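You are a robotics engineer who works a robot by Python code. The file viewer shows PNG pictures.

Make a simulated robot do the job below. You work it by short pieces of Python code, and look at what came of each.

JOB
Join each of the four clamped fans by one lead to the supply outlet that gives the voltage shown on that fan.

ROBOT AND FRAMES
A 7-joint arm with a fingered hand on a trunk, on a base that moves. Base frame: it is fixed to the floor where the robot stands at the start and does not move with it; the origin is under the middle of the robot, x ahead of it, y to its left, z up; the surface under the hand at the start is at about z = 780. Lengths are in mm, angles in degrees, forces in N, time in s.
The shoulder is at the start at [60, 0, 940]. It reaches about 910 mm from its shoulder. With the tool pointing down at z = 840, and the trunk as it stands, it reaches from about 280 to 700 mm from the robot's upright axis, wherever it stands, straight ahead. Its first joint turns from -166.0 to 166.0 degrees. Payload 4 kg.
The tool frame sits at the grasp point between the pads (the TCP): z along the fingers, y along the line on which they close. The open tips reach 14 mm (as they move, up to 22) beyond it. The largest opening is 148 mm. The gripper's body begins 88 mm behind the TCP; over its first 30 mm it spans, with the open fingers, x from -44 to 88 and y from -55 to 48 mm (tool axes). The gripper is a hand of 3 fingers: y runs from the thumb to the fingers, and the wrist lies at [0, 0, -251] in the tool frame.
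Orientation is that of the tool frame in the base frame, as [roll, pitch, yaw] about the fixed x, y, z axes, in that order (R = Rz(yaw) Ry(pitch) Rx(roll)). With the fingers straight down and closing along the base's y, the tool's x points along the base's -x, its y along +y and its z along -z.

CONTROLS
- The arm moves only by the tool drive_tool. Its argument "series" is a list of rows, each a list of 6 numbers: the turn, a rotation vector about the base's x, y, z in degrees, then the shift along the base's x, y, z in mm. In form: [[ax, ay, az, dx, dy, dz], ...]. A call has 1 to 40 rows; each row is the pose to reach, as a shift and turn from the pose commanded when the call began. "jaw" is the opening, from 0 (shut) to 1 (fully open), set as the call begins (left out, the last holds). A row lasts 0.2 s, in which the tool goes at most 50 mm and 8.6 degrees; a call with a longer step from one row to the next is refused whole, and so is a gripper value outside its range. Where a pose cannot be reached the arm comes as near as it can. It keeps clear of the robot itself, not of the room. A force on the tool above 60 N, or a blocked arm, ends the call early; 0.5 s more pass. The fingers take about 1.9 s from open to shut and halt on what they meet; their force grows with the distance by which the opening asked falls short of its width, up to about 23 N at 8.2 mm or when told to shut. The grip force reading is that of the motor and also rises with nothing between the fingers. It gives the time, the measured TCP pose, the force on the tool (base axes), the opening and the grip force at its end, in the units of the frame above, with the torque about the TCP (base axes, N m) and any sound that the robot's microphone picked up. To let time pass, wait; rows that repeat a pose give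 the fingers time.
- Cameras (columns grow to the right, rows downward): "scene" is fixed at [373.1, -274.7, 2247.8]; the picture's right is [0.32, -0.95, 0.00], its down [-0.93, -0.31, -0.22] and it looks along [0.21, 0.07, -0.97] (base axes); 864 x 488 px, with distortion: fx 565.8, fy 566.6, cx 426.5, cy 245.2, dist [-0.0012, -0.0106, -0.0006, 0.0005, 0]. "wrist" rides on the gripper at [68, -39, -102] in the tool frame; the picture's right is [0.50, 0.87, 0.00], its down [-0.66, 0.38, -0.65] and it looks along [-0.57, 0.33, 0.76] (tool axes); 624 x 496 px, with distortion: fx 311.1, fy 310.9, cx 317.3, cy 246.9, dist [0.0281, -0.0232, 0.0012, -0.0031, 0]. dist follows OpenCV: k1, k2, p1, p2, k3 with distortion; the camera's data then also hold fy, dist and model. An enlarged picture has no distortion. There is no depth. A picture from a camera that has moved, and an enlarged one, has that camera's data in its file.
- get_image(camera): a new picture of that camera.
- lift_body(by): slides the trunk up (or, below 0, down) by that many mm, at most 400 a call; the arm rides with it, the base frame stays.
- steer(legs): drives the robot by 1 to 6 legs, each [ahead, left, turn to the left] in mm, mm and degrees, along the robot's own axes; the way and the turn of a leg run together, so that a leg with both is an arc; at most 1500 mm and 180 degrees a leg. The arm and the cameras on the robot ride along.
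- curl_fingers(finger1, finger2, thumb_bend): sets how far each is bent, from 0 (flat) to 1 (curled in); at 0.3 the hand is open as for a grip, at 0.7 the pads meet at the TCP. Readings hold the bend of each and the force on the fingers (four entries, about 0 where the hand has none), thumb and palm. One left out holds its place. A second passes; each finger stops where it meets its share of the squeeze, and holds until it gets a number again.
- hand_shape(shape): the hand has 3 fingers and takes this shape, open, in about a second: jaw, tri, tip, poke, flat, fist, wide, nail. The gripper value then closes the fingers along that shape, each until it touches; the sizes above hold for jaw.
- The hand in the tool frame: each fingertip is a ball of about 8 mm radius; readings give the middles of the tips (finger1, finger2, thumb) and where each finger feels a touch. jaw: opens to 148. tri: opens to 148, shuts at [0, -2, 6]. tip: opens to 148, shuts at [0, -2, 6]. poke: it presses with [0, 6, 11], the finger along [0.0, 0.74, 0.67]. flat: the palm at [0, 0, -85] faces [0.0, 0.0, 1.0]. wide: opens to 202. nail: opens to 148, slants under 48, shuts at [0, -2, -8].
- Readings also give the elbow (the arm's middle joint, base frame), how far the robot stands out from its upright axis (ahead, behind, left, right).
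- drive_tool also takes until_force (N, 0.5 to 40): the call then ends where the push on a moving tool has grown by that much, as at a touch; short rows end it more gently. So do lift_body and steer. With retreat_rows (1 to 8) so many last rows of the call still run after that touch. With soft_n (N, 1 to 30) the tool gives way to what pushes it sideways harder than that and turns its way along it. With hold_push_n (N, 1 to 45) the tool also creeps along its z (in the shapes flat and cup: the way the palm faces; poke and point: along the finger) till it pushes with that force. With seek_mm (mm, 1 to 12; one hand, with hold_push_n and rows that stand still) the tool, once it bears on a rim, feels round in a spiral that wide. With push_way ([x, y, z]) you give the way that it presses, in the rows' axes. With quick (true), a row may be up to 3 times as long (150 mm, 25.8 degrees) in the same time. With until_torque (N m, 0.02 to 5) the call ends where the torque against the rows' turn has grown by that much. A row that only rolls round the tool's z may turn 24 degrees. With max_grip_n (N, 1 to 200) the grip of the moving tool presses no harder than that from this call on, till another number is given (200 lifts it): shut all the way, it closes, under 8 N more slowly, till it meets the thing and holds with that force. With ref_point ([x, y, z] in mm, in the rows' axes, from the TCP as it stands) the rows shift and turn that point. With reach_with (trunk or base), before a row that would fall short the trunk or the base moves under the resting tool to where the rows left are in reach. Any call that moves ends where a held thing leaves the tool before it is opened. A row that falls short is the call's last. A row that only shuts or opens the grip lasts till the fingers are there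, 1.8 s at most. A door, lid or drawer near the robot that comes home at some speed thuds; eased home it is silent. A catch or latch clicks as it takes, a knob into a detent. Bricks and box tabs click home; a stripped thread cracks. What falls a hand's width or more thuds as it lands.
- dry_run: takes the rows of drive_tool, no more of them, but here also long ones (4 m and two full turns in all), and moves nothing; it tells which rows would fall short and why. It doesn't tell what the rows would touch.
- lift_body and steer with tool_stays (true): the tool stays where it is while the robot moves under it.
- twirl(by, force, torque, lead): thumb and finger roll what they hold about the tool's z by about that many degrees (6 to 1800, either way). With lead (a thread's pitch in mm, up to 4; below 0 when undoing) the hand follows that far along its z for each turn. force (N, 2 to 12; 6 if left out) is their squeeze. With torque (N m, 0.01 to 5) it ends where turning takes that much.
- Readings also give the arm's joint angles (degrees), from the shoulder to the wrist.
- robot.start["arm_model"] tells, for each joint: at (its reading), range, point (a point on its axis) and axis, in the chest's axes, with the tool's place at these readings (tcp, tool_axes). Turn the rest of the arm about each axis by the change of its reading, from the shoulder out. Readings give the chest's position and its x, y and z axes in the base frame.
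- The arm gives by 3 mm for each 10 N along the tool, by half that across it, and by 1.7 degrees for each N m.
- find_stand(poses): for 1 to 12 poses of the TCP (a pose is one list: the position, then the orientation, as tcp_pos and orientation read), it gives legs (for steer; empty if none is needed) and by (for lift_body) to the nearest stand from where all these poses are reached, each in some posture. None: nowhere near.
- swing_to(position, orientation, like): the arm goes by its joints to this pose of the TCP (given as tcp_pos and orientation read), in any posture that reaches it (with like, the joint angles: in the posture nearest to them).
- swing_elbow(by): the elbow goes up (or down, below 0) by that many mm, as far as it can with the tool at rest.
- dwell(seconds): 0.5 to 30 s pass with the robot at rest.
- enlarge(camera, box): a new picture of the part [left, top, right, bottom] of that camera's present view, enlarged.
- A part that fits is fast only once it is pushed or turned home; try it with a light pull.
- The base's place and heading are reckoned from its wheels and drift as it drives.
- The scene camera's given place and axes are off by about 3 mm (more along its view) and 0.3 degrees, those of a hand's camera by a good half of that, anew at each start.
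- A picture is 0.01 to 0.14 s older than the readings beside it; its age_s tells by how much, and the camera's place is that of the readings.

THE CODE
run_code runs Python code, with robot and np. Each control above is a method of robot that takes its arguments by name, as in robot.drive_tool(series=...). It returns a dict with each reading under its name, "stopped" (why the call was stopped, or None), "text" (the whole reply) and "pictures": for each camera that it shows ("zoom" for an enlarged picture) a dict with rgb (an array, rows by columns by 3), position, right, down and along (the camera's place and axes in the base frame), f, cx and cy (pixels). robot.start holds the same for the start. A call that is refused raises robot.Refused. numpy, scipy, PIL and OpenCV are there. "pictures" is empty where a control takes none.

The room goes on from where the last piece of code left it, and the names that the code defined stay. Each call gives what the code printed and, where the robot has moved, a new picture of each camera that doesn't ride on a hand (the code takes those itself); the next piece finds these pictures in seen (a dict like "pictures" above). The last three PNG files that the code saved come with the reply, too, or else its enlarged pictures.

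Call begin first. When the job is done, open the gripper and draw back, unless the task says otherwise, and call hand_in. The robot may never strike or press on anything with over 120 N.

Request:
begin()

```text
The code runs in /workdir/runs/start0.
time_s: 0.0
tcp_pos: [391.0, 60.2, 1108.1]
orientation: [-180.0, 0.1, 179.9]
wrist_force: [-0.7, 0.1, 0.7]
wrist_torque: [0.01, -0.02, -0.01]
grip_width: 147.7
grip_force: 0.1
shape: jaw
bend: [0.3, 0.3, 0.3]
finger forces: [0.0, 0.0, 0.1, 0.0, 0.0, 0.0]
fingertips: [[72.2, 40.3, 5.7], [-70.9, 41.1, 5.3], [0.9, -81.6, 5.8]]
joint angles: [-6.9, -2.5, 3.3, 84.5, 0.0, 98.0, -79.8]
elbow: [80.6, 5.8, 1278.2]
trunk travel left (down, up): [-375.0, 215.0]
robot x, y, heading: [-0.5, -0.8, 0.0]
stands out: [474.0, 285.0, 322.0, 261.0]
chest position: [0.3, 0.9, 939.5]
chest axes: [[1.0, 0.0, 0.0], [0.0, 1.0, -0.0001], [0.0, 0.0001, 1.0]]
at 0 s; pictures: scene
```

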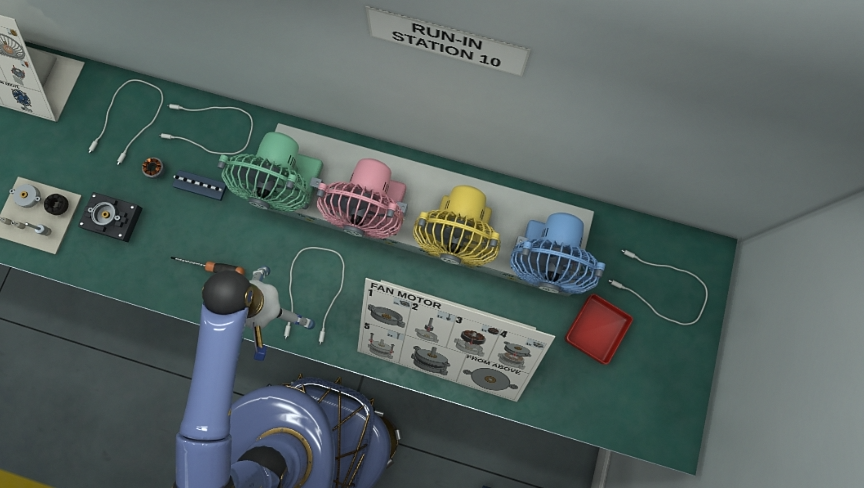

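```python
from PIL import Image
import json
print(robot.start.keys())
print(robot.start['arm_model'])
def save(p,name):
    Image.fromarray(p['rgb']).save(name)
r=robot.get_image(camera='wrist'); p=r['pictures']['wrist']; save(p,'w.png')
print({k:v for k,v in p.items() if k!='rgb'})
r=robot.enlarge(camera='scene',box=[200,100,420,290]); save(r['pictures']['zoom'],'z1.png')
r=robot.enlarge(camera='scene',box=[400,160,640,340]); save(r['pictures']['zoom'],'z2.png')
print({k:v for k,v in r['pictures']['zoom'].items() if k!='rgb'})
```

```text
dict_keys(['stopped', 'text', 'time_s', 'tcp_pos', 'orientation', 'wrist_force', 'wrist_torque', 'grip_width', 'grip_force', 'shape', 'bend', 'finger forces', 'fingertips', 'joint angles', 'elbow', 'trunk travel left (down, up)', 'robot x, y, heading', 'stands out', 'chest position', 'chest axes', 'pictures', 'arm_model'])
{'at': [-6.89, -2.54, 3.3, 84.48, 0.05, 98.02, -79.79], 'range': [[-164.0, 164.0], [-84.0, 118.0], [-147.0, 147.0], [2.0, 147.0], [-164.0, 164.0], [-115.0, 115.0], [-172.0, 172.0]], 'point': [[60.0, -0.1, -161.7], [60.0, -0.1, 0.2], [55.5, -0.6, 101.1], [81.1, 4.6, 338.1], [176.8, 21.9, 388.7], [391.1, 60.5, 419.6], [391.2, 60.4, 349.6]], 'axis': [[0.0, 0.0001, -1.0], [-0.12, 0.9928, 0.0001], [-0.0441, -0.0054, 0.999], [-0.1768, 0.9842, -0.0025], [0.9745, 0.1754, 0.1402], [-0.1769, 0.9842, -0.0017], [0.0011, -0.0015, -1.0]], 'slides': [False, False, False, False, False, False, False], 'tcp': [391.4, 60.1, 168.9], 'tool_axes': [[-1.0, 0.0003, -0.0011], [0.0003, 1.0, -0.0015], [0.0011, -0.0015, -1.0]]}
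{'position': array([ 323.2,   22.7, 1210.9]), 'right': array([-0.4994,  0.8664, -0.0017]), 'down': array([0.6553, 0.3789, 0.6535]), 'along': array([ 0.5668,  0.3252, -0.7569]), 'f': 311.1, 'cx': 317.3, 'cy': 246.9, 'fy': 310.9, 'dist': array([ 0.0281, -0.0232,  0.0012, -0.0031,  0.    ]), 'model': 'radial', 'age_s': 0.029}
{'position': array([ 373.1, -274.7, 2247.8]), 'right': array([ 0.3151, -0.9491,  0.    ]), 'down': array([-0.9253, -0.3072, -0.2222]), 'along': array([ 0.2109,  0.07  , -0.975 ]), 'f': 1530.4, 'cx': 178.9, 'cy': 230.1, 'age_s': 0.028}
at 0 s; pictures: w.png, z1.png, z2.png
```

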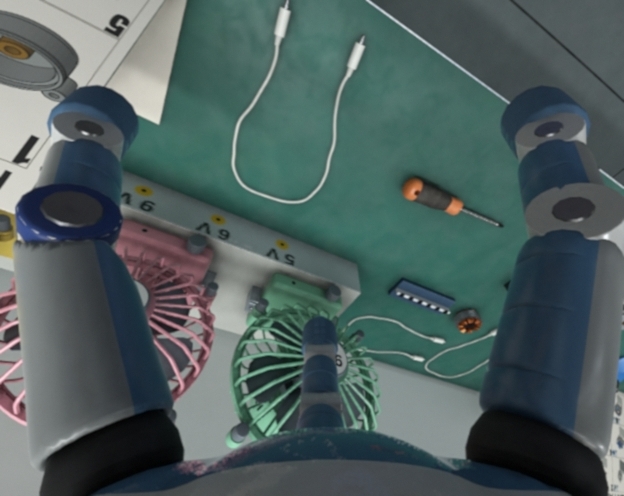

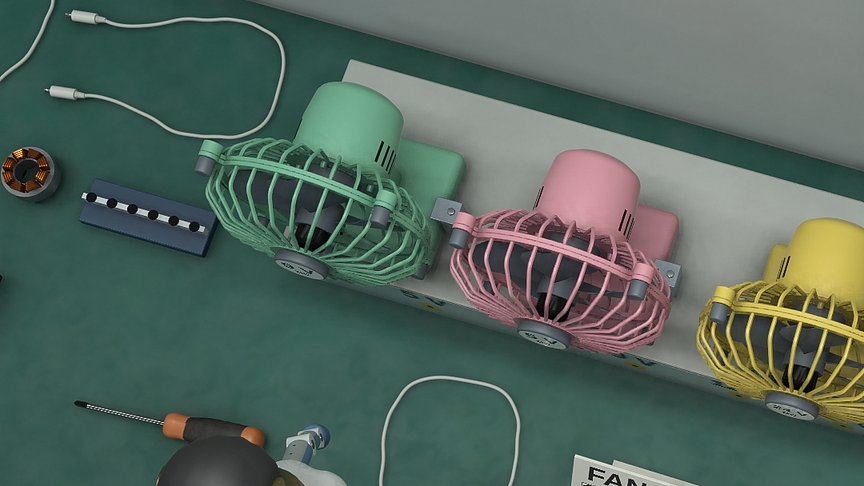

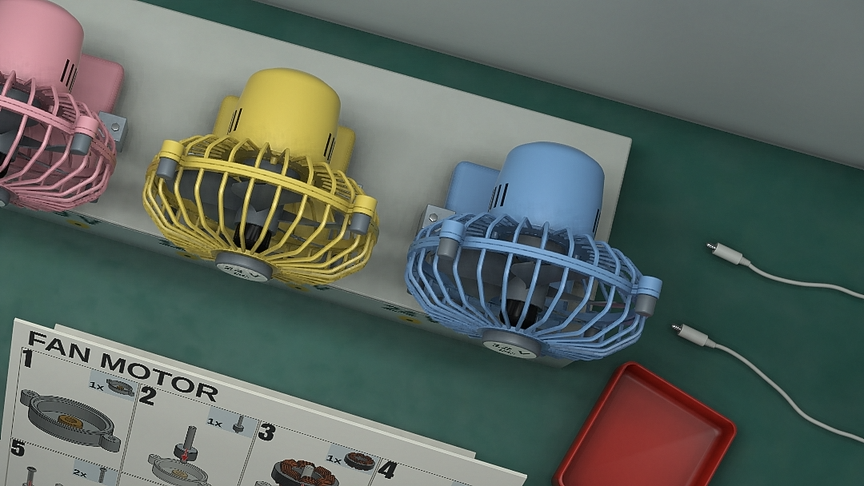

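```python
import cv2
from scipy.spatial.transform import Rotation as Rot
np.set_printoptions(precision=1,suppress=True,linewidth=150)
def ray(p,u,v):
    f=p['f']; fy=p.get('fy',f)
    K=np.array([[f,0,p['cx']],[0,fy,p['cy']],[0,0,1.]])
    d=np.array(p['dist'],float) if 'dist' in p else np.zeros(5)
    x,y=cv2.undistortPoints(np.array([[[u,v]]],float),K,d)[0,0]
    w=np.array(p['along'])+x*np.array(p['right'])+y*np.array(p['down'])
    return np.array(p['position'],float),w/np.linalg.norm(w)
def onplane(p,u,v,val,ax=2):
    o,w=ray(p,u,v); return o+w*(val-o[ax])/w[ax]
def proj(p,P):
    P=np.atleast_2d(P)-np.array(p['position'])
    c=np.stack([P@np.array(p['right']),P@np.array(p['down']),P@np.array(p['along'])],1)
    f=p['f']; fy=p.get('fy',f)
    K=np.array([[f,0,p['cx']],[0,fy,p['cy']],[0,0,1.]])
    d=np.array(p['dist'],float) if 'dist' in p else np.zeros(5)
    return cv2.projectPoints(c.astype(float),np.zeros(3),np.zeros(3),K,d)[0][:,0]
def tri(obs):
    A=np.zeros((3,3));b=np.zeros(3);rs=[]
    for p,u,v in obs:
        o,w=ray(p,u,v);M=np.eye(3)-np.outer(w,w);A+=M;b+=M@o;rs.append((o,M))
    X=np.linalg.solve(A,b)
    return X,[round(float(np.linalg.norm(M@(X-o))),1) for o,M in rs]
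S0=robot.start['pictures']['scene']; W0=p
for n,(u,v,z) in dict(l1a=(287,335,783),l1b=(322,340,783),l1top=(317,248,783),l2a=(172,106,783),l2b=(163,135,783),l3a=(92,149,783),l3b=(120,161,783),l4a=(625,252,783),l4b=(612,283,783),
   edge1=(0,263,780),edge2=(696,473,780),back=(738,239,780),back2=(84,60,780),signL=(358,352,780),signR=(518,402,780),tray=(600,330,790),sdr1=(172,258,783),sdr2=(243,272,790),supBL=(277,125,840),supBR=(593,211,840)).items():
    print(n,onplane(S0,u,v,z))
print(tri([(S0,288,330),(W0,357,55)]),tri([(S0,322,336),(W0,282,22)]))
r=robot.enlarge(camera='scene',box=[330,250,590,420]); save(r['pictures']['zoom'],'z1.png')
r=robot.enlarge(camera='scene',box=[60,60,280,240]); save(r['pictures']['zoom'],'z2.png')
r=robot.enlarge(camera='wrist',box=[100,140,400,380]); save(r['pictures']['zoom'],'z3.png')
```

```text
l1a [353.3  95.7 783. ]
l1b [369.8   6.  783. ]
l1top [591.1 103.8 783. ]
l2a [844.8 637.3 783. ]
l2b [756.7 625.2 783. ]
l3a [656.6 795.6 783. ]
l3b [649.  706.4 783. ]
l4a [ 837.9 -674.2  783. ]
l4b [ 746.6 -661.9  783. ]
edge1 [287.2 890.3 780. ]
edge2 [ 356.9 -973.3  780. ]
back [ 968.3 -953.   780. ]
back2 [898. 941. 780.]
signL [370.5 -91.3 780. ]
signR [ 381.1 -513.4  780. ]
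tray [ 617.4 -660.8  790. ]
sdr1 [444.7 458.4 783. ]
sdr2 [468.9 263.  790. ]
supBL [864.5 311.1 840. ]
supBR [ 899.2 -553.9  840. ]
(array([364.6, 105.7, 746.4]), [1.9, 1.9]) (array([377.6,   8.5, 783.9]), [1.9, 1.9])
at 0 s; pictures: z1.png, z2.png, z3.png
```

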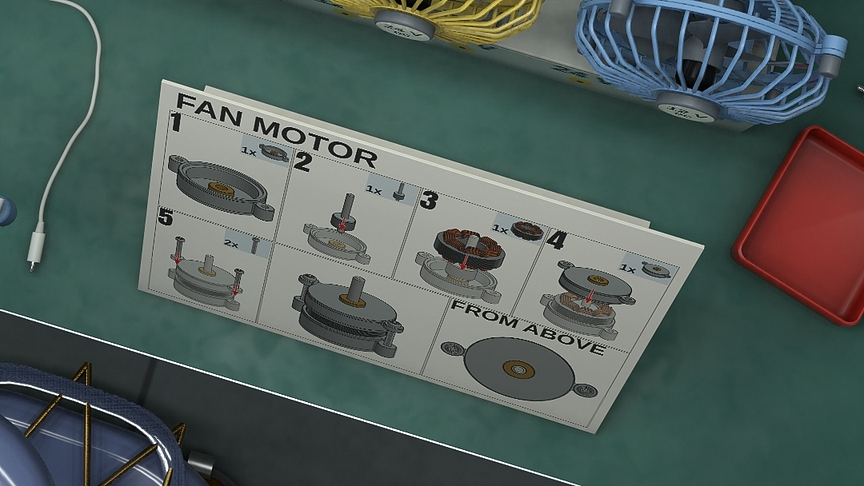

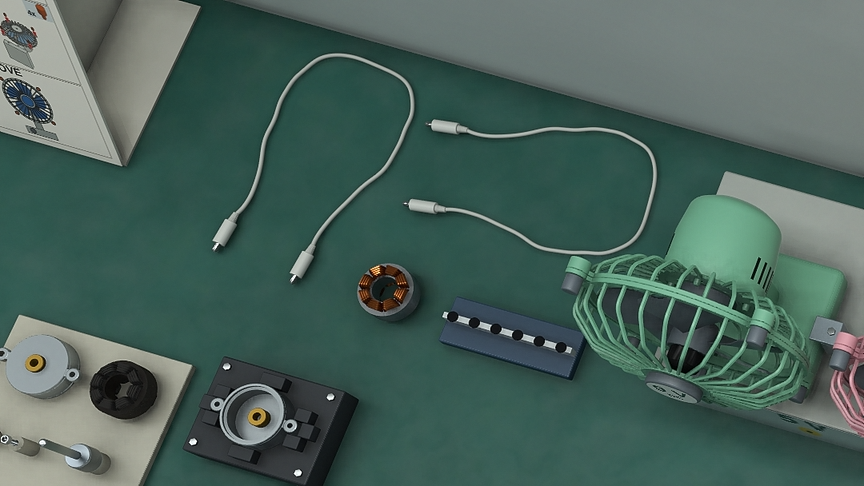

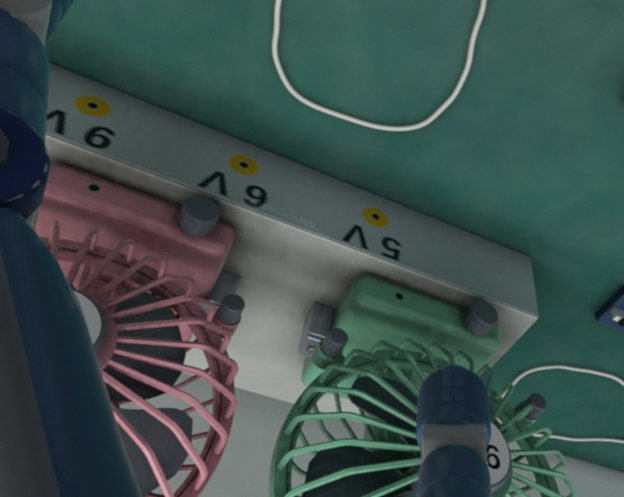

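```python
ST={'r':robot.start}
def upd(r):
    if 'tcp_pos' in r: ST['r']=r
    return r
def pose(r=None):
    r=r or ST['r']
    return np.array(r['tcp_pos'],float),Rot.from_euler('xyz',r['orientation'],degrees=True).as_matrix()
def eul(R): return Rot.from_matrix(R).as_euler('xyz',degrees=True)
def show(r=None):
    r=r or ST['r']
    print('t',r['time_s'],'pos',r['tcp_pos'],'ori',r['orientation'],'F',r['wrist_force'],'T',r['wrist_torque'],'w',r['grip_width'],'gf',r['grip_force'],'ff',r['finger forces'],'stop',r['stopped'])
def rows_to(P,R,step=40,astep=7,frm=None):
    p0,R0=frm or pose()
    rv=Rot.from_matrix(R@R0.T).as_rotvec(degrees=True); d=np.array(P,float)-p0
    n=int(max(1,np.ceil(np.linalg.norm(d)/step),np.ceil(np.linalg.norm(rv)/astep)))
    return [list(map(float,np.r_[rv*i/n,d*i/n])) for i in range(1,n+1)]
def move(P,R=None,step=40,astep=7,quiet=False,**kw):
    if R is None: R=pose()[1]
    for k in range(4):
        rows=rows_to(P,R,step,astep)
        r=upd(robot.drive_tool(series=rows[:40],**kw))
        if len(rows)<=40 or r['stopped']: break
    if not quiet or r['stopped']: show(r)
    return r
def dry(P,R=None):
    if R is None: R=pose()[1]
    r=robot.dry_run(series=rows_to(P,R,60,10)[:40]); print(r['text']); return r
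Rdown=np.array([[-1,0,0],[0,1,0],[0,0,-1.]])
def Rz(a): return Rot.from_euler('z',a,degrees=True).as_matrix()
def Ry(a): return Rot.from_euler('y',a,degrees=True).as_matrix()
def Rx(a): return Rot.from_euler('x',a,degrees=True).as_matrix()
def RT(yaw=0,tilt=0,spin=0): return Rz(yaw)@Ry(-tilt)@Rdown@Rz(spin)
def wimg(name=None):
    r=upd(robot.get_image(camera='wrist')); p=r['pictures']['wrist']
    if name: save(p,name)
    return p
def zoom(box,name=None,cam='wrist'):
    p=robot.enlarge(camera=cam,box=[int(b) for b in box])['pictures']['zoom']
    if name: save(p,name)
    return p
print(RT(0,45))
r=dry([480,100,1080],RT(-20,30))
print(r.keys())
```

```text
[[-0.7  0.   0.7]
 [ 0.   1.   0. ]
 [-0.7  0.  -0.7]]
every row is in reach
fingertips at the last pose, as now bent (base frame): [[439.0, 158.0, 1040.0], [555.0, 117.0, 1111.0], [455.0, 22.0, 1076.0]]
dict_keys(['stopped', 'text', 'every row is in reach', 'fingertips at the last pose, as now bent (base frame)', 'pictures'])
at 0 s; pictures: scene
```

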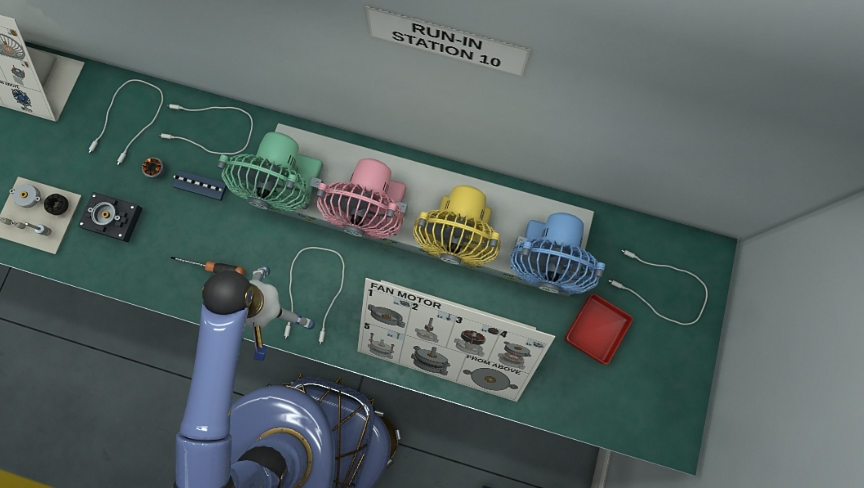

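```python
def RL(yaw,tilt): return Rz(yaw)@Ry(-tilt)@Rz(-30)@Rdown
V={}
move([450,130,1090],RL(0,30)); V['a']=wimg()
move([450,-100,1130],RL(0,30)); V['b']=wimg()
move([450,-350,1150],RL(0,25)); V['c']=wimg()
for k in 'abc': save(V[k],k+'.png'); print(V[k]['position'],V[k]['along'])
```

```text
t 1.9 pos [448.1, 130.8, 1090.9] ori [163.8, 25.5, 146.3] F [-0.3, -0.2, 1.1] T [-0.01, -0.01, 0.0] w 147.7 gf 0.1 ff [0.0, 0.0, 0.0, 0.1, 0.0, 0.0] stop None
t 3.5 pos [450.8, -100.7, 1132.0] ori [163.9, 25.7, 146.7] F [-0.3, 0.5, 0.5] T [-0.01, -0.02, -0.02] w 147.7 gf 0.0 ff [0.0, 0.1, 0.0, 0.0, 0.0, 0.1] stop None
t 5.4 pos [451.1, -350.5, 1147.3] ori [167.0, 21.5, 147.4] F [1.0, 0.3, -0.8] T [-0.01, -0.03, 0.0] w 147.7 gf 0.1 ff [0.0, 0.1, 0.0, 0.0, 0.1, 0.1] stop None
[ 329.8  130.5 1141.9] [ 0.9  0.  -0.3]
[ 333.   -99.8 1180.9] [ 0.9  0.  -0.3]
[ 336.5 -348.8 1207.9] [ 0.9 -0.  -0.4]
at 5 s; pictures: scene, a.png, b.png, c.png
```

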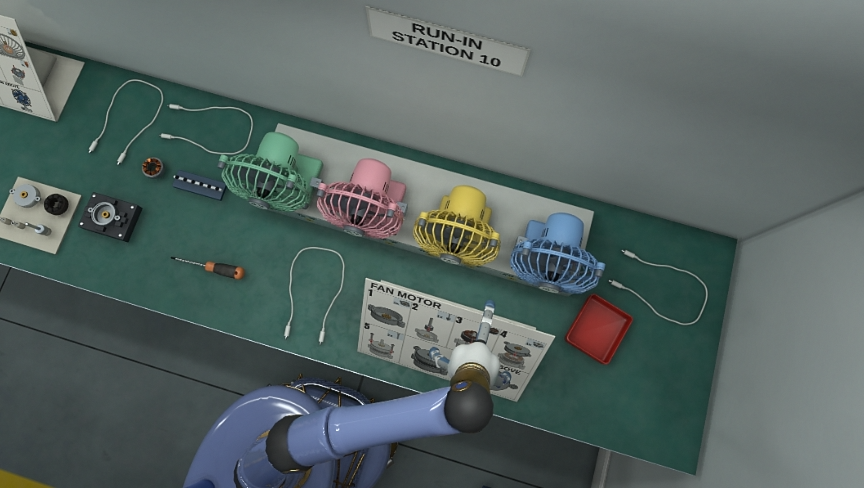

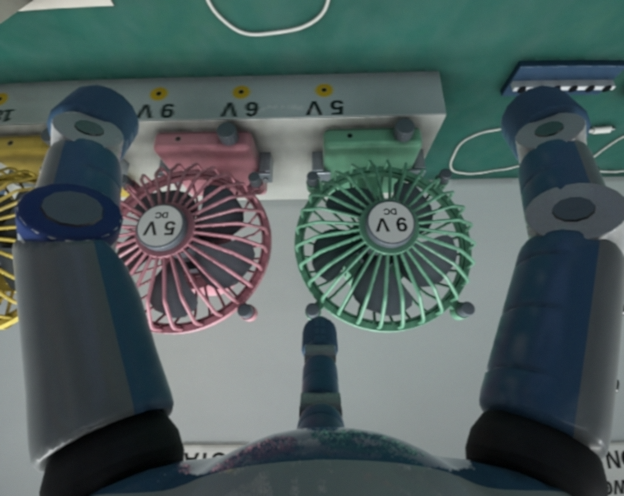

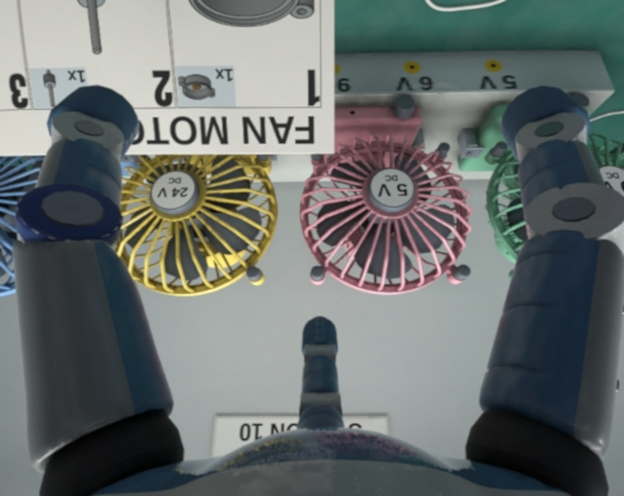

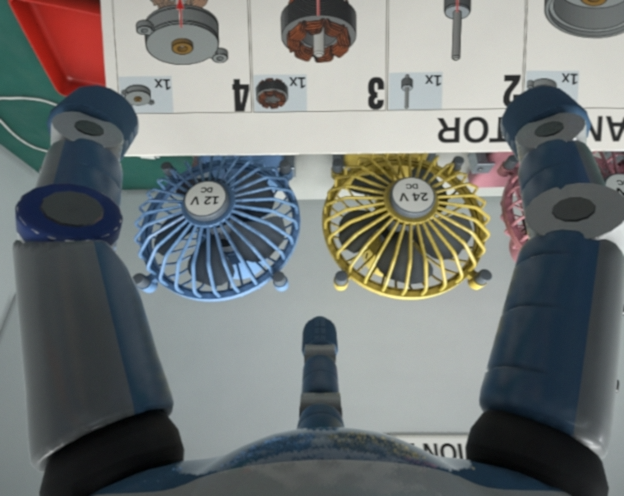

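```python
a,b,c=V['a'],V['b'],V['c']
print('sign top left',tri([(S0,366.5,278),(b,334,153)]))
print('sign top right',tri([(S0,554.5,335),(c,108,153)]))
print('green hub',tri([(S0,259.5,203.5),(a,391,222)]))
print('pink hub',tri([(S0,354,230.5),(a,160,228),(b,392,189)]))
print('yellow hub',tri([(S0,450.5,260),(b,174,191),(c,412,195)]))
print('blue hub',tri([(S0,549,290),(c,205,199)]))
print('5V',tri([(a,324,90),(b,493,66),(W0,281,244)]))
print('6V',tri([(a,241,92),(b,412,67),(W0,217,219)]))
print('9V',tri([(a,159,94),(W0,144,190)]))
print('green jack',tri([(a,349,138),(W0,292,282.5)]))
print('pink jack',tri([(a,183,141),(b,353,114),(W0,145.5,230)]))
print('pink knob',tri([(a,227,135),(b,405,108),(W0,196,244)]))
print('green knob',tri([(a,405,131),(W0,332,294)]))
print('sup corner',tri([(a,446,113),(b,613,90),(W0,359,292)]),tri([(a,441,72),(b,599,51),(W0,356,264)]))
z=zoom([130,130,490,310]); Image.fromarray(z['rgb'][::-1,::-1]).save('z.png')
```

```text
sign top left (array([ 524.4,  -87.3, 1042. ]), [0.8, 0.8])
sign top right (array([ 532.5, -509. , 1040.8]), [4.0, 4.0])
green hub (array([ 611.7,  204.1, 1017.4]), [0.2, 0.2])
pink hub (array([ 617.6,  -22.3, 1020.4]), [1.8, 2.1, 2.4])
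yellow hub (array([ 623.5, -247.1, 1018.2]), [0.6, 0.8, 1.2])
blue hub (array([ 627.8, -472.5, 1020. ]), [0.2, 0.2])
5V (array([650.3, 140.2, 809.5]), [1.2, 0.4, 1.6])
6V (array([652.8,  30.4, 810.5]), [1.4, 0.4, 1.5])
9V (array([654.7, -77.5, 812.3]), [1.7, 1.7])
green jack (array([663.2, 171.9, 873.9]), [2.3, 2.3])
pink jack (array([676.9, -49. , 867.6]), [3.5, 0.5, 4.0])
pink knob (array([657.4,  16.9, 875.4]), [1.5, 0.3, 1.7])
green knob (array([659.8, 244.8, 867.2]), [1.0, 1.0])
sup corner (array([650.4, 296.5, 847.2]), [1.0, 0.3, 1.1]) (array([649.6, 298.4, 777.4]), [2.3, 0.7, 2.5])
at 5 s; pictures: z.png
```

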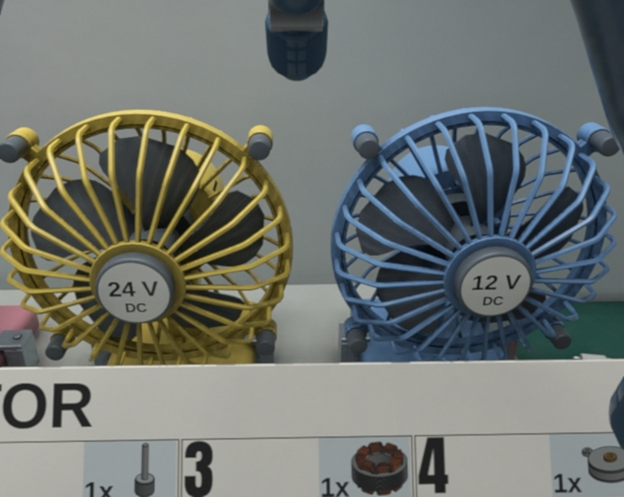

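```python
move([450,-350,1200]); move([450,130,1200])
move([470,130,1150],RL(-70,15))
move([480,110,1000],RL(-70,20)); V['d']=wimg()
def saveflip(p,name): Image.fromarray(p['rgb'][::-1,::-1]).save(name)
save(V['d'],'d.png'); print(V['d']['position'],ST['r']['joint angles'])
```

```text
t 6.3 pos [450.0, -349.1, 1200.1] ori [167.1, 21.7, 147.4] F [0.4, 0.7, -0.5] T [0.0, 0.01, -0.03] w 147.7 gf 0.1 ff [0.0, 0.0, 0.1, 0.1, 0.1, 0.1] stop None
t 9.2 pos [449.9, 130.8, 1198.5] ori [167.1, 21.7, 147.4] F [0.1, -0.6, -0.2] T [0.01, 0.0, 0.01] w 147.7 gf 0.1 ff [0.1, 0.0, 0.0, 0.0, 0.1, 0.0] stop None
t 11.8 pos [471.4, 129.3, 1152.1] ori [172.3, 12.8, 79.1] F [0.0, -0.2, -0.4] T [0.0, -0.02, 0.02] w 147.7 gf 0.1 ff [0.1, 0.1, 0.0, 0.0, 0.0, 0.0] stop None
t 13.1 pos [477.6, 107.9, 999.5] ori [169.7, 17.3, 78.3] F [0.1, 0.1, -0.3] T [-0.01, 0.0, 0.03] w 147.7 gf 0.1 ff [0.0, 0.0, 0.1, 0.0, 0.0, 0.0] stop None
[ 441.7  210.6 1069.3] [-25.6, 12.5, 0.3, 88.3, -20.1, 81.9, 39.4]
at 13 s; pictures: scene, d.png
```

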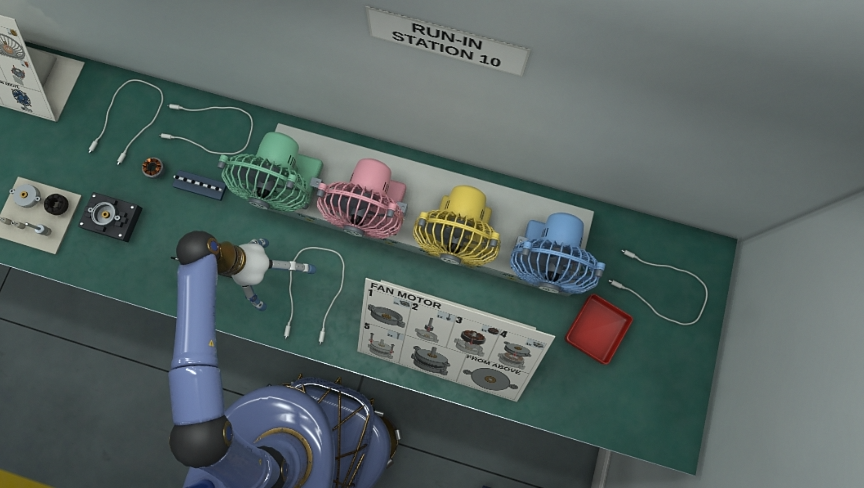

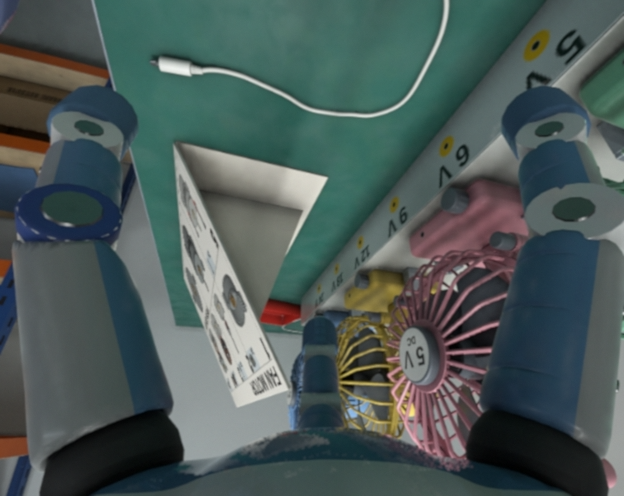

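```python
d=V['d']
z=zoom([160,130,420,420]); saveflip(z,'z1.png')
z=zoom([290,180,440,330]); saveflip(z,'z2.png')
print('sign base front-left',onplane(d,175,142,783),'back-left',onplane(d,327,177,783))
print('outlets')
def onface(p,u,v,off=0):
    o,w=ray(p,u,v); n=np.array([np.cos(np.radians(1.35)),np.sin(np.radians(1.35)),0]); P0=np.array([650.3,140,810])+n*off
    return o+w*((P0-o)@n)/(w@n)
for uv in [(537,45),(446,146),(394,204),(360,243),(337,269),(320,289)]: print(onface(d,*uv))
print('5V',tri([(a,324,90),(b,493,66),(W0,281,244),(d,537,45)]))
print('6V',tri([(a,241,92),(b,412,67),(W0,217,219),(d,446,146)]))
print('9V',tri([(a,159,94),(W0,144,190),(d,394,204)]))
print('pink jack',tri([(a,183,141),(b,353,114),(W0,145.5,230),(d,422.5,234)]))
```

```text
sign base front-left [373.4 -91.  783. ] back-left [562.  -85.5 783. ]
outlets
[650.3 141.6 811.2]
[652.8  32.3 810.9]
[655.4 -74.9 811.5]
[ 657.9 -182.8  813.9]
[ 660.3 -285.3  815.5]
[ 662.7 -385.7  818.7]
5V (array([651.5, 140.7, 808.4]), [0.8, 0.6, 1.9, 0.8])
6V (array([654.1,  30.6, 809.1]), [1.2, 0.7, 1.6, 0.5])
9V (array([658.1, -79. , 808.4]), [1.9, 1.8, 0.4])
pink jack (array([672.7, -48.6, 870.9]), [4.5, 1.2, 3.2, 1.7])
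at 13 s; pictures: z1.png, z2.png
```

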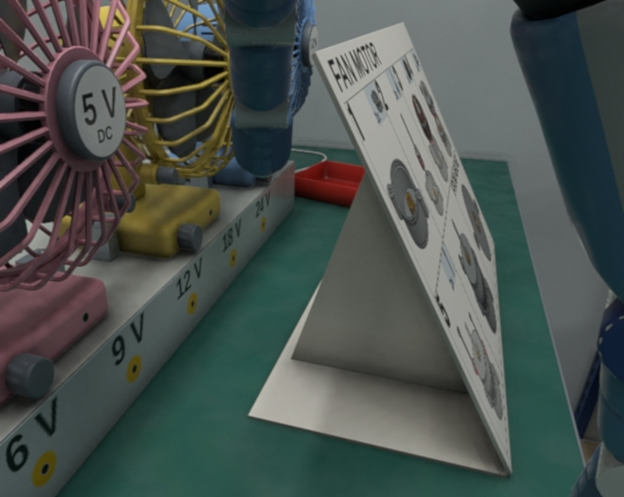

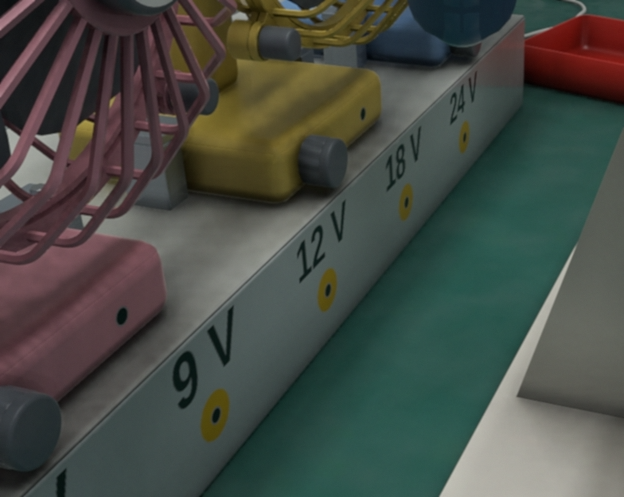

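```python
move([460,140,1000],RT(0,0),quiet=True)
def jaw(j,n=3,**kw):
    return upd(robot.drive_tool(series=[[0]*6]*n,jaw=j,**kw))
ims=[]
for sh in ['jaw','tri','tip','nail']:
    upd(robot.hand_shape(shape=sh))
    for j in [0.5,0.3,0.2,0.1,0.05,0]:
        r=jaw(j,2)
        print(sh,j,r['grip_width'],r['bend'],r['fingertips'],r['grip_force'])
        if j==0.1: ims.append(wimg()['rgb'])
Image.fromarray(np.vstack([np.hstack(ims[:2]),np.hstack(ims[2:])])).save('h.png')
print(r['text'])
```

```text
jaw 0.5 73.6 [0.5, 0.5, 0.5] [[38.8, 21.9, 5.7], [-39.2, 21.7, 5.9], [0.2, -45.5, 6.1]] 0.1
jaw 0.3 44.4 [0.59, 0.59, 0.58] [[24.7, 14.9, 6.1], [-25.0, 14.7, 6.1], [0.8, -30.0, 5.5]] 0.0
jaw 0.2 30.5 [0.63, 0.63, 0.62] [[18.3, 10.5, 4.7], [-18.7, 9.8, 4.2], [0.1, -21.9, 5.0]] 0.1
jaw 0.1 15.6 [0.69, 0.69, 0.65] [[10.3, 5.4, 4.5], [-9.8, 5.7, 4.6], [-0.7, -13.9, 5.6]] 0.0
jaw 0.05 9.5 [0.71, 0.71, 0.68] [[6.3, 3.0, 3.0], [-6.9, 2.9, 3.5], [-0.5, -7.7, 2.5]] 0.0
jaw 0 0.1 [0.71, 0.71, 0.7] [[4.5, 2.6, 6.2], [-4.5, 4.0, 6.0], [0.1, -6.8, 4.7]] 22.5
tri 0.5 73.1 [0.5, 0.5, 0.5] [[37.5, 21.7, 6.0], [-38.8, 22.3, 6.2], [0.3, -44.6, 6.2]] 0.1
tri 0.3 43.6 [0.58, 0.58, 0.58] [[26.5, 14.7, 6.4], [-26.0, 15.3, 6.2], [1.1, -29.6, 6.4]] 0.2
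tri 0.2 27.7 [0.64, 0.63, 0.62] [[18.3, 9.6, 4.6], [-18.2, 11.0, 5.1], [0.1, -20.8, 6.3]] 0.0
tri 0.1 13.5 [0.67, 0.67, 0.66] [[12.5, 7.4, 4.6], [-12.2, 6.4, 5.1], [0.2, -14.7, 6.5]] 0.1
tri 0.05 7.5 [0.68, 0.69, 0.68] [[9.2, 6.1, 5.6], [-10.1, 4.6, 4.8], [-0.1, -11.1, 5.1]] 0.1
tri 0 0.1 [0.71, 0.71, 0.7] [[4.8, 4.2, 6.2], [-4.6, 3.8, 5.5], [-0.5, -4.9, 5.6]] 22.4
tip 0.5 73.9 [0.5, 0.5, 0.5] [[38.6, 22.2, 6.3], [-38.3, 22.1, 6.4], [0.2, -45.8, 6.5]] 0.0
tip 0.3 44.7 [0.58, 0.58, 0.58] [[25.4, 14.9, 6.1], [-26.4, 15.4, 6.1], [0.0, -29.8, 5.8]] 0.1
tip 0.2 29.4 [0.63, 0.63, 0.62] [[18.6, 11.8, 6.1], [-19.1, 10.7, 6.1], [-0.9, -22.9, 6.8]] 0.0
tip 0.1 14.5 [0.67, 0.67, 0.66] [[12.4, 7.2, 5.9], [-12.0, 7.0, 5.3], [0.2, -14.9, 7.1]] 0.0
tip 0.05 8.7 [0.69, 0.69, 0.68] [[9.0, 4.5, 5.3], [-9.7, 4.4, 5.4], [0.3, -11.2, 5.7]] 0.1
tip 0 0.3 [0.71, 0.71, 0.7] [[4.3, 3.1, 5.9], [-5.1, 3.9, 5.7], [0.2, -5.0, 6.4]] 23.3
nail 0.5 71.5 [0.51, 0.51, 0.5] [[38.1, 22.2, 6.0], [-37.7, 21.9, 5.2], [-0.5, -45.3, 6.7]] 0.0
nail 0.3 46.2 [0.62, 0.62, 0.51] [[26.1, 16.3, -7.6], [-26.4, 14.5, -7.9], [0.2, -30.1, -7.6]] 0.0
nail 0.2 29.2 [0.68, 0.68, 0.55] [[18.5, 11.5, -8.4], [-19.0, 11.6, -9.1], [-0.3, -23.1, -7.5]] 0.0
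nail 0.1 14.5 [0.72, 0.72, 0.59] [[13.0, 7.4, -8.9], [-13.3, 8.1, -9.1], [0.0, -15.7, -9.1]] 0.0
nail 0.05 6.9 [0.73, 0.73, 0.61] [[8.7, 4.9, -8.5], [-10.1, 5.4, -7.6], [-0.2, -11.4, -8.3]] 0.0
nail 0 0.0 [0.75, 0.75, 0.84] [[4.5, 3.0, -8.1], [-5.6, 2.9, -9.0], [0.3, -5.7, -8.5]] 22.9
time_s: 54.0
tcp_pos: [460.7, 141.9, 1001.3]
orientation: [-179.7, -0.1, 179.8]
wrist_force: [-0.4, 1.0, 0.6]
mean force: [-0.18, 0.19, 0.19]
wrist_torque: [0.0, -0.03, 0.03]
grip_width: 0.0
grip_force: 22.9
shape: nail
bend: [0.75, 0.75, 0.84]
finger forces: [0.1, 0.0, 0.1, 0.0, 0.0, 0.1]
fingertips: [[4.5, 3.0, -8.1], [-5.6, 2.9, -9.0], [0.3, -5.7, -8.5]]
joint angles: [-12.3, 11.1, 8.7, 87.5, -2.0, 81.7, -68.7]
elbow: [158.8, 27.6, 1261.8]
joints allow a turn about the tool's z of: [250.0, -100.0]
trunk travel left (down, up): [-375.0, 215.0]
robot x, y, heading: [-0.5, -0.8, 0.0]
stands out: [519.0, 285.0, 322.0, 261.0]
chest position: [0.3, 0.9, 939.5]
chest axes: [[1.0, 0.0, 0.0], [0.0, 1.0, -0.0001], [0.0, 0.0001, 1.0]]
at 54 s; pictures: scene, h.png
```

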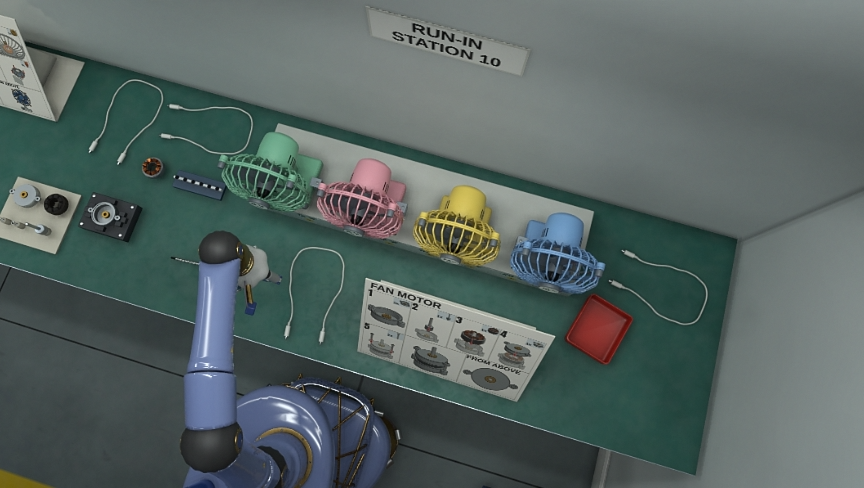

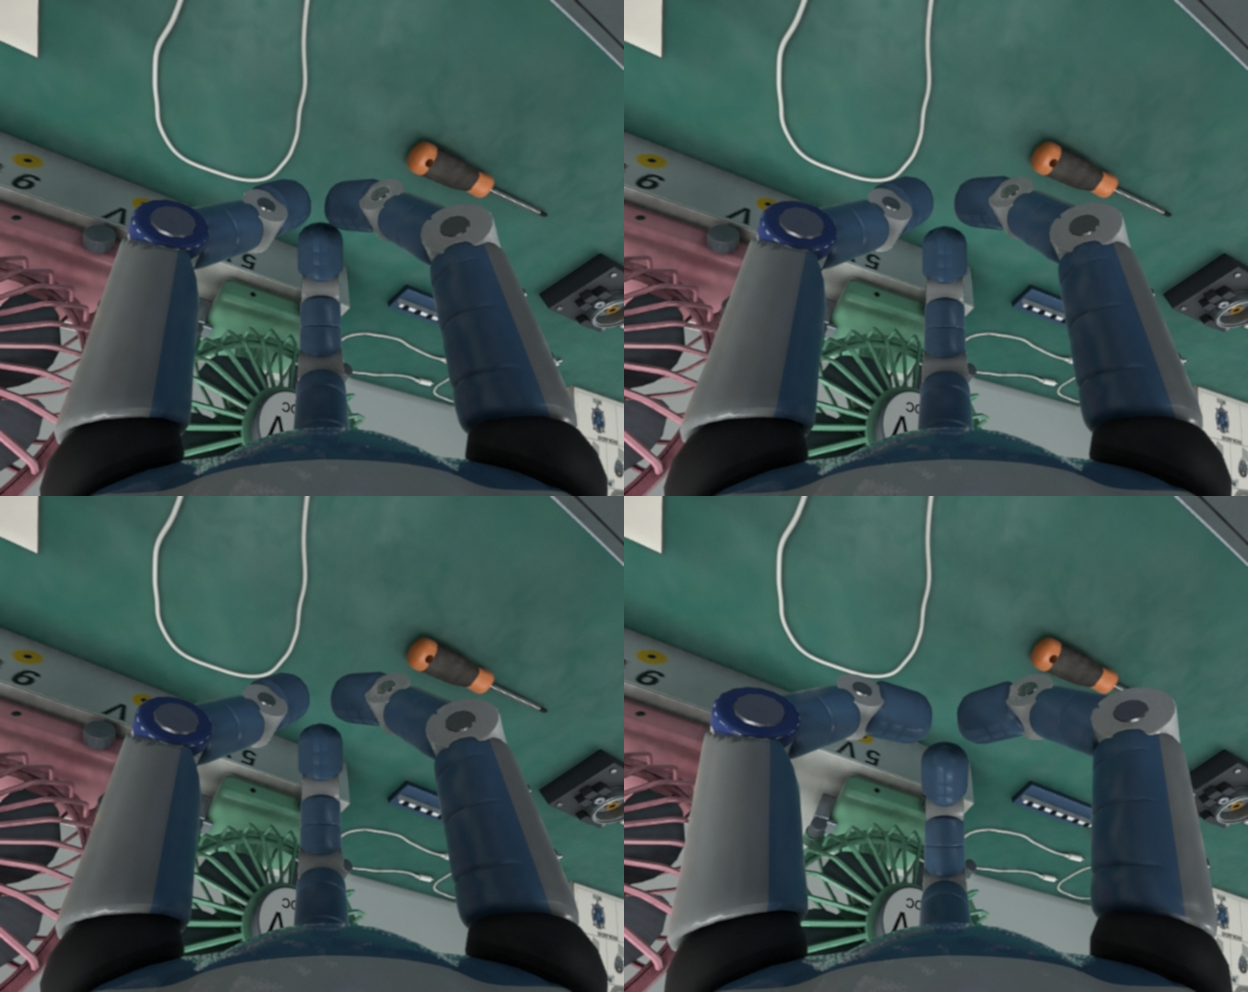

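```python
upd(robot.hand_shape(shape='jaw'))
z=zoom([500,200,780,488],'z1.png',cam='scene'); Zs=z
move([400,50,900],RL(0,-15)); V['e']=wimg('e.png')
print(proj(V['e'],[[353,96,785],[370,6,785]]))
```

```text
t 56.5 pos [401.0, 52.2, 898.1] ori [-172.5, -13.1, 149.1] F [0.1, -0.1, -0.1] T [0.06, -0.02, 0.03] w 148.0 gf 0.0 ff [0.1, 0.0, 0.1, 0.0, 0.0, 0.0] stop None
[[381.2 100. ]
 [250.2 127.1]]
at 57 s; pictures: scene, z1.png, e.png
```

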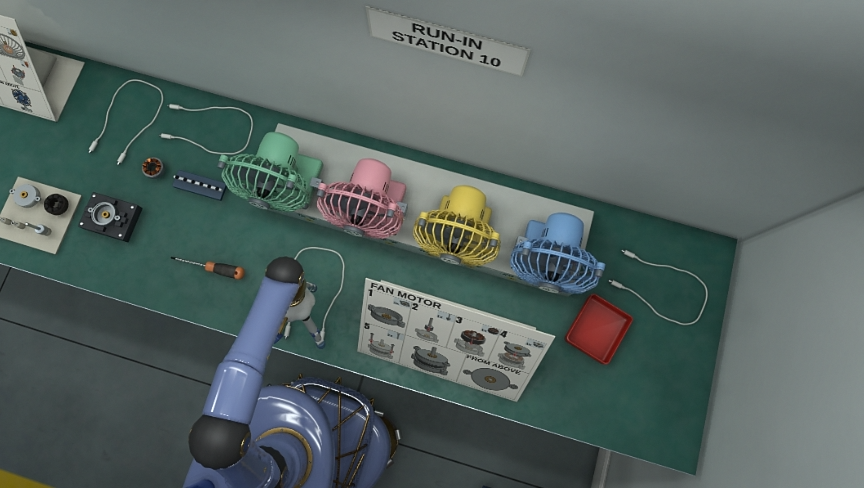

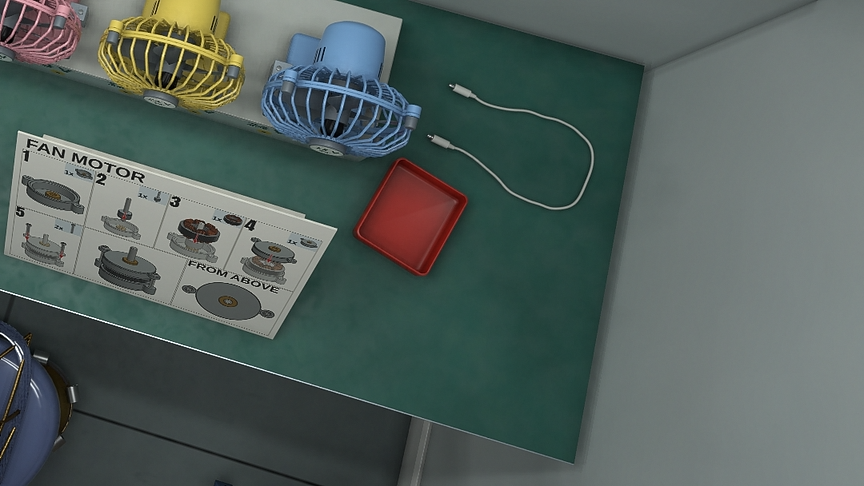

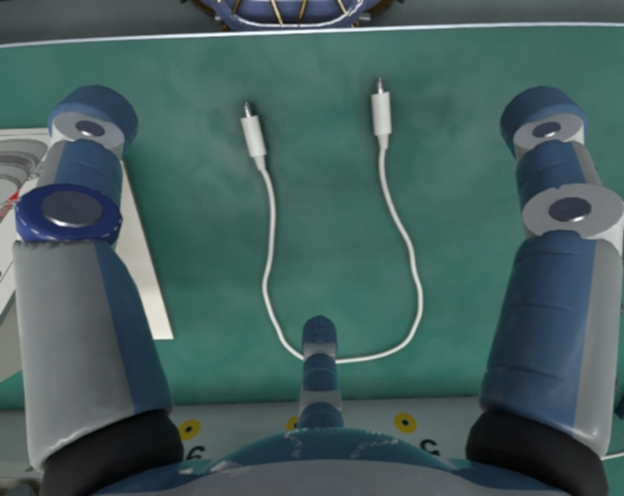

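```python
for uv in [(353,233),(426,277),(469,199),(401,157)]: print('tray',onplane(Zs,*uv,805))
for uv in [(574,464),(644,65),(274,339),(0,290)]: print('tab',onplane(Zs,*uv,780))
z1=zoom([330,70,434,160],'z1.png'); z2=zoom([200,95,304,185],'z2.png')
print(z1['rgb'].shape,z1['f'])
```

```text
tray [ 566.  -577.3  805. ]
tray [ 537.8 -697.   805. ]
tray [ 670.1 -730.   805. ]
tray [ 699.6 -616.6  805. ]
tab [ 351.1 -972.8  780. ]
tab [ 968.7 -950.7  780. ]
tab [ 381.9 -512.2  780. ]
tab [ 320.4 -101.4  780. ]
(497, 624, 3) 1726.1
at 57 s; pictures: z1.png, z2.png
```

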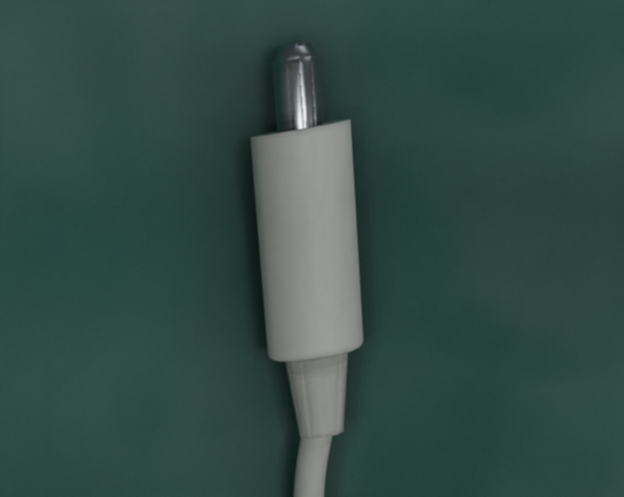

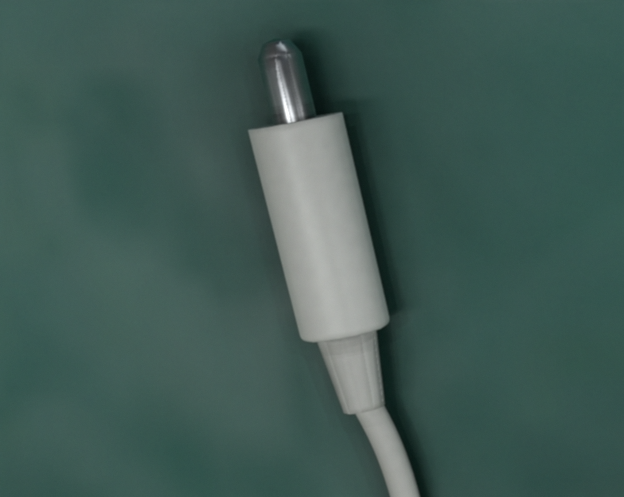

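```python
zz=786
def dist(p,a,b): return np.linalg.norm(onplane(p,*a,zz)-onplane(p,*b,zz))
for p,tip,fl,fr,bl,br,sr,pl,pr in [(z1,(297,41),(251,138),(351,120),(268,356),(363,345),(322,435),(276,100),(316,100)),(z2,(279,38),(248,130),(343,113),(302,336),(389,320),(364,411),(266,90),(309,85))]:
    F=(onplane(p,*fl,zz)+onplane(p,*fr,zz))/2; B=(onplane(p,*bl,zz)+onplane(p,*br,zz))/2; T=onplane(p,*tip,zz)
    print('dia',dist(p,fl,fr),dist(p,bl,br),'len',np.linalg.norm(F-B),'pin',np.linalg.norm(T-F),'pin d',dist(p,pl,pr),'relief',np.linalg.norm(onplane(p,*sr,zz)-B),'T',T,'F',F,'B',B)
e=V['e']
print(tri([(z1,297,41),(S0,286.3,339),(W0,363,37)]),tri([(z2,279,38),(S0,321,345.5),(d,151,61)]))
print('sign',onplane(e,173,338,783),onplane(d,327,177,783))
```

```text
dia 12.06133202674265 12.027444459842224 len 25.55722169201617 pin 9.426419870785736 pin d 4.797909351524097 relief 10.496125682334478 T [339.7  93.4 786. ] F [349.   94.6 786. ] B [374.3  98.6 786. ]
dia 12.158540251518241 11.713695258614738 len 25.328858926615723 pin 9.496380064250328 pin d 5.390320856656209 relief 10.886619699770087 T [354.    4.9 786. ] F [363.4   6.  786. ] B [388.4  10.2 786. ]
(array([341.7,  91.8, 792.8]), [1.7, 1.9, 0.3]) (array([355.5,   3.6, 782.8]), [1.6, 0.5, 1.1])
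sign [560.5 -86.4 783. ] [562.  -85.5 783. ]
at 57 s; pictures: none, as the robot has not moved
```

```python
move([440,140,930],RT(0,0),quiet=True)
def curl(**kw):
    r=upd(robot.curl_fingers(**kw)); return r
ims=[]
for t in [0.15,0.0,0.3,0.5,0.7,0.8,0.9,1.0]:
    r=curl(thumb_bend=t); print(t,r['bend'],r['fingertips'][2])
    if t in (0.0,0.85,0.8,1.0): ims.append(wimg()['rgb'])
for f in [0.5,0.6,0.63,0.65,0.67,0.7,0.75]:
    r=curl(finger1=f,finger2=f); print(f,r['bend'],r['fingertips'],r['finger forces'],r['grip_width'])
    if f==0.65: ims.append(wimg()['rgb'])
Image.fromarray(np.vstack([np.hstack(ims[:2]),np.hstack(ims[2:])])).save('h.png')
print(r['text'])
```

```text
0.15 [0.3, 0.3, 0.13] [0.1, -98.9, -4.0]
0.0 [0.3, 0.3, 0.0] [0.6, -112.6, -15.4]
0.3 [0.3, 0.3, 0.3] [0.6, -83.2, 5.6]
0.5 [0.3, 0.3, 0.33] [0.3, -64.2, 10.0]
0.7 [0.3, 0.3, 0.7] [0.6, -8.5, 6.0]
0.8 [0.3, 0.3, 0.79] [-0.5, 8.4, -6.4]
0.9 [0.3, 0.3, 0.95] [-0.2, 21.1, -22.6]
1.0 [0.3, 0.3, 1.0] [-0.2, 26.5, -41.8]
0.5 [0.45, 0.45, 1.0] [[46.5, 26.1, 8.7], [-46.8, 26.8, 8.8], [0.6, 28.2, -39.1]] [0.0, 0.1, 0.1, 0.0, 0.0, 0.1] 51.5
0.6 [0.6, 0.6, 1.0] [[22.9, 13.3, 5.6], [-22.3, 13.9, 5.7], [0.0, 29.3, -38.0]] [0.0, 0.1, 0.0, 0.0, 0.0, 0.0] 36.8
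0.63 [0.63, 0.63, 1.0] [[18.3, 11.0, 6.2], [-17.7, 11.4, 6.2], [-0.1, 27.4, -38.1]] [0.1, 0.0, 0.0, 0.0, 0.0, 0.1] 35.9
0.65 [0.65, 0.65, 1.0] [[15.1, 8.9, 6.7], [-15.4, 8.2, 5.9], [-0.1, 27.4, -38.1]] [0.1, 0.0, 0.1, 0.1, 0.0, 0.1] 35.3
0.67 [0.67, 0.67, 1.0] [[11.8, 6.7, 5.8], [-11.6, 6.8, 6.4], [0.1, 28.0, -40.7]] [0.1, 0.1, 0.1, 0.1, 0.1, 0.0] 37.1
0.7 [0.7, 0.7, 1.0] [[6.8, 3.7, 6.0], [-6.9, 4.4, 5.9], [0.5, 27.4, -41.2]] [0.0, 0.0, 0.1, 0.1, 0.0, 0.1] 38.4
0.75 [0.72, 0.72, 1.0] [[5.8, 0.6, 2.8], [-6.0, -1.1, 2.7], [0.5, 27.4, -41.2]] [0.0, 0.1, 0.0, 0.1, 0.0, 0.1] 36.5
time_s: 73.9
tcp_pos: [440.4, 139.3, 930.2]
orientation: [-180.0, 0.3, -179.8]
wrist_force: [-0.1, -0.1, 0.8]
mean force: [0.07, -0.12, -0.17]
wrist_torque: [0.0, 0.01, -0.02]
grip_width: 36.5
grip_force: 0.1
shape: fingers
bend: [0.72, 0.72, 1.0]
finger forces: [0.0, 0.1, 0.0, 0.1, 0.0, 0.1]
fingertips: [[5.8, 0.6, 2.8], [-6.0, -1.1, 2.7], [0.5, 27.4, -41.2]]
joint angles: [-16.1, 9.1, 4.5, 102.5, -0.9, 68.1, -69.3]
elbow: [145.0, 26.7, 1271.2]
trunk travel left (down, up): [-375.0, 215.0]
robot x, y, heading: [-0.5, -0.8, 0.0]
stands out: [491.0, 285.0, 322.0, 261.0]
chest position: [0.3, 0.9, 939.8]
chest axes: [[1.0, 0.0, 0.0], [0.0, 1.0, -0.0001], [0.0, 0.0001, 1.0]]
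at 74 s; pictures: scene, h.png
```

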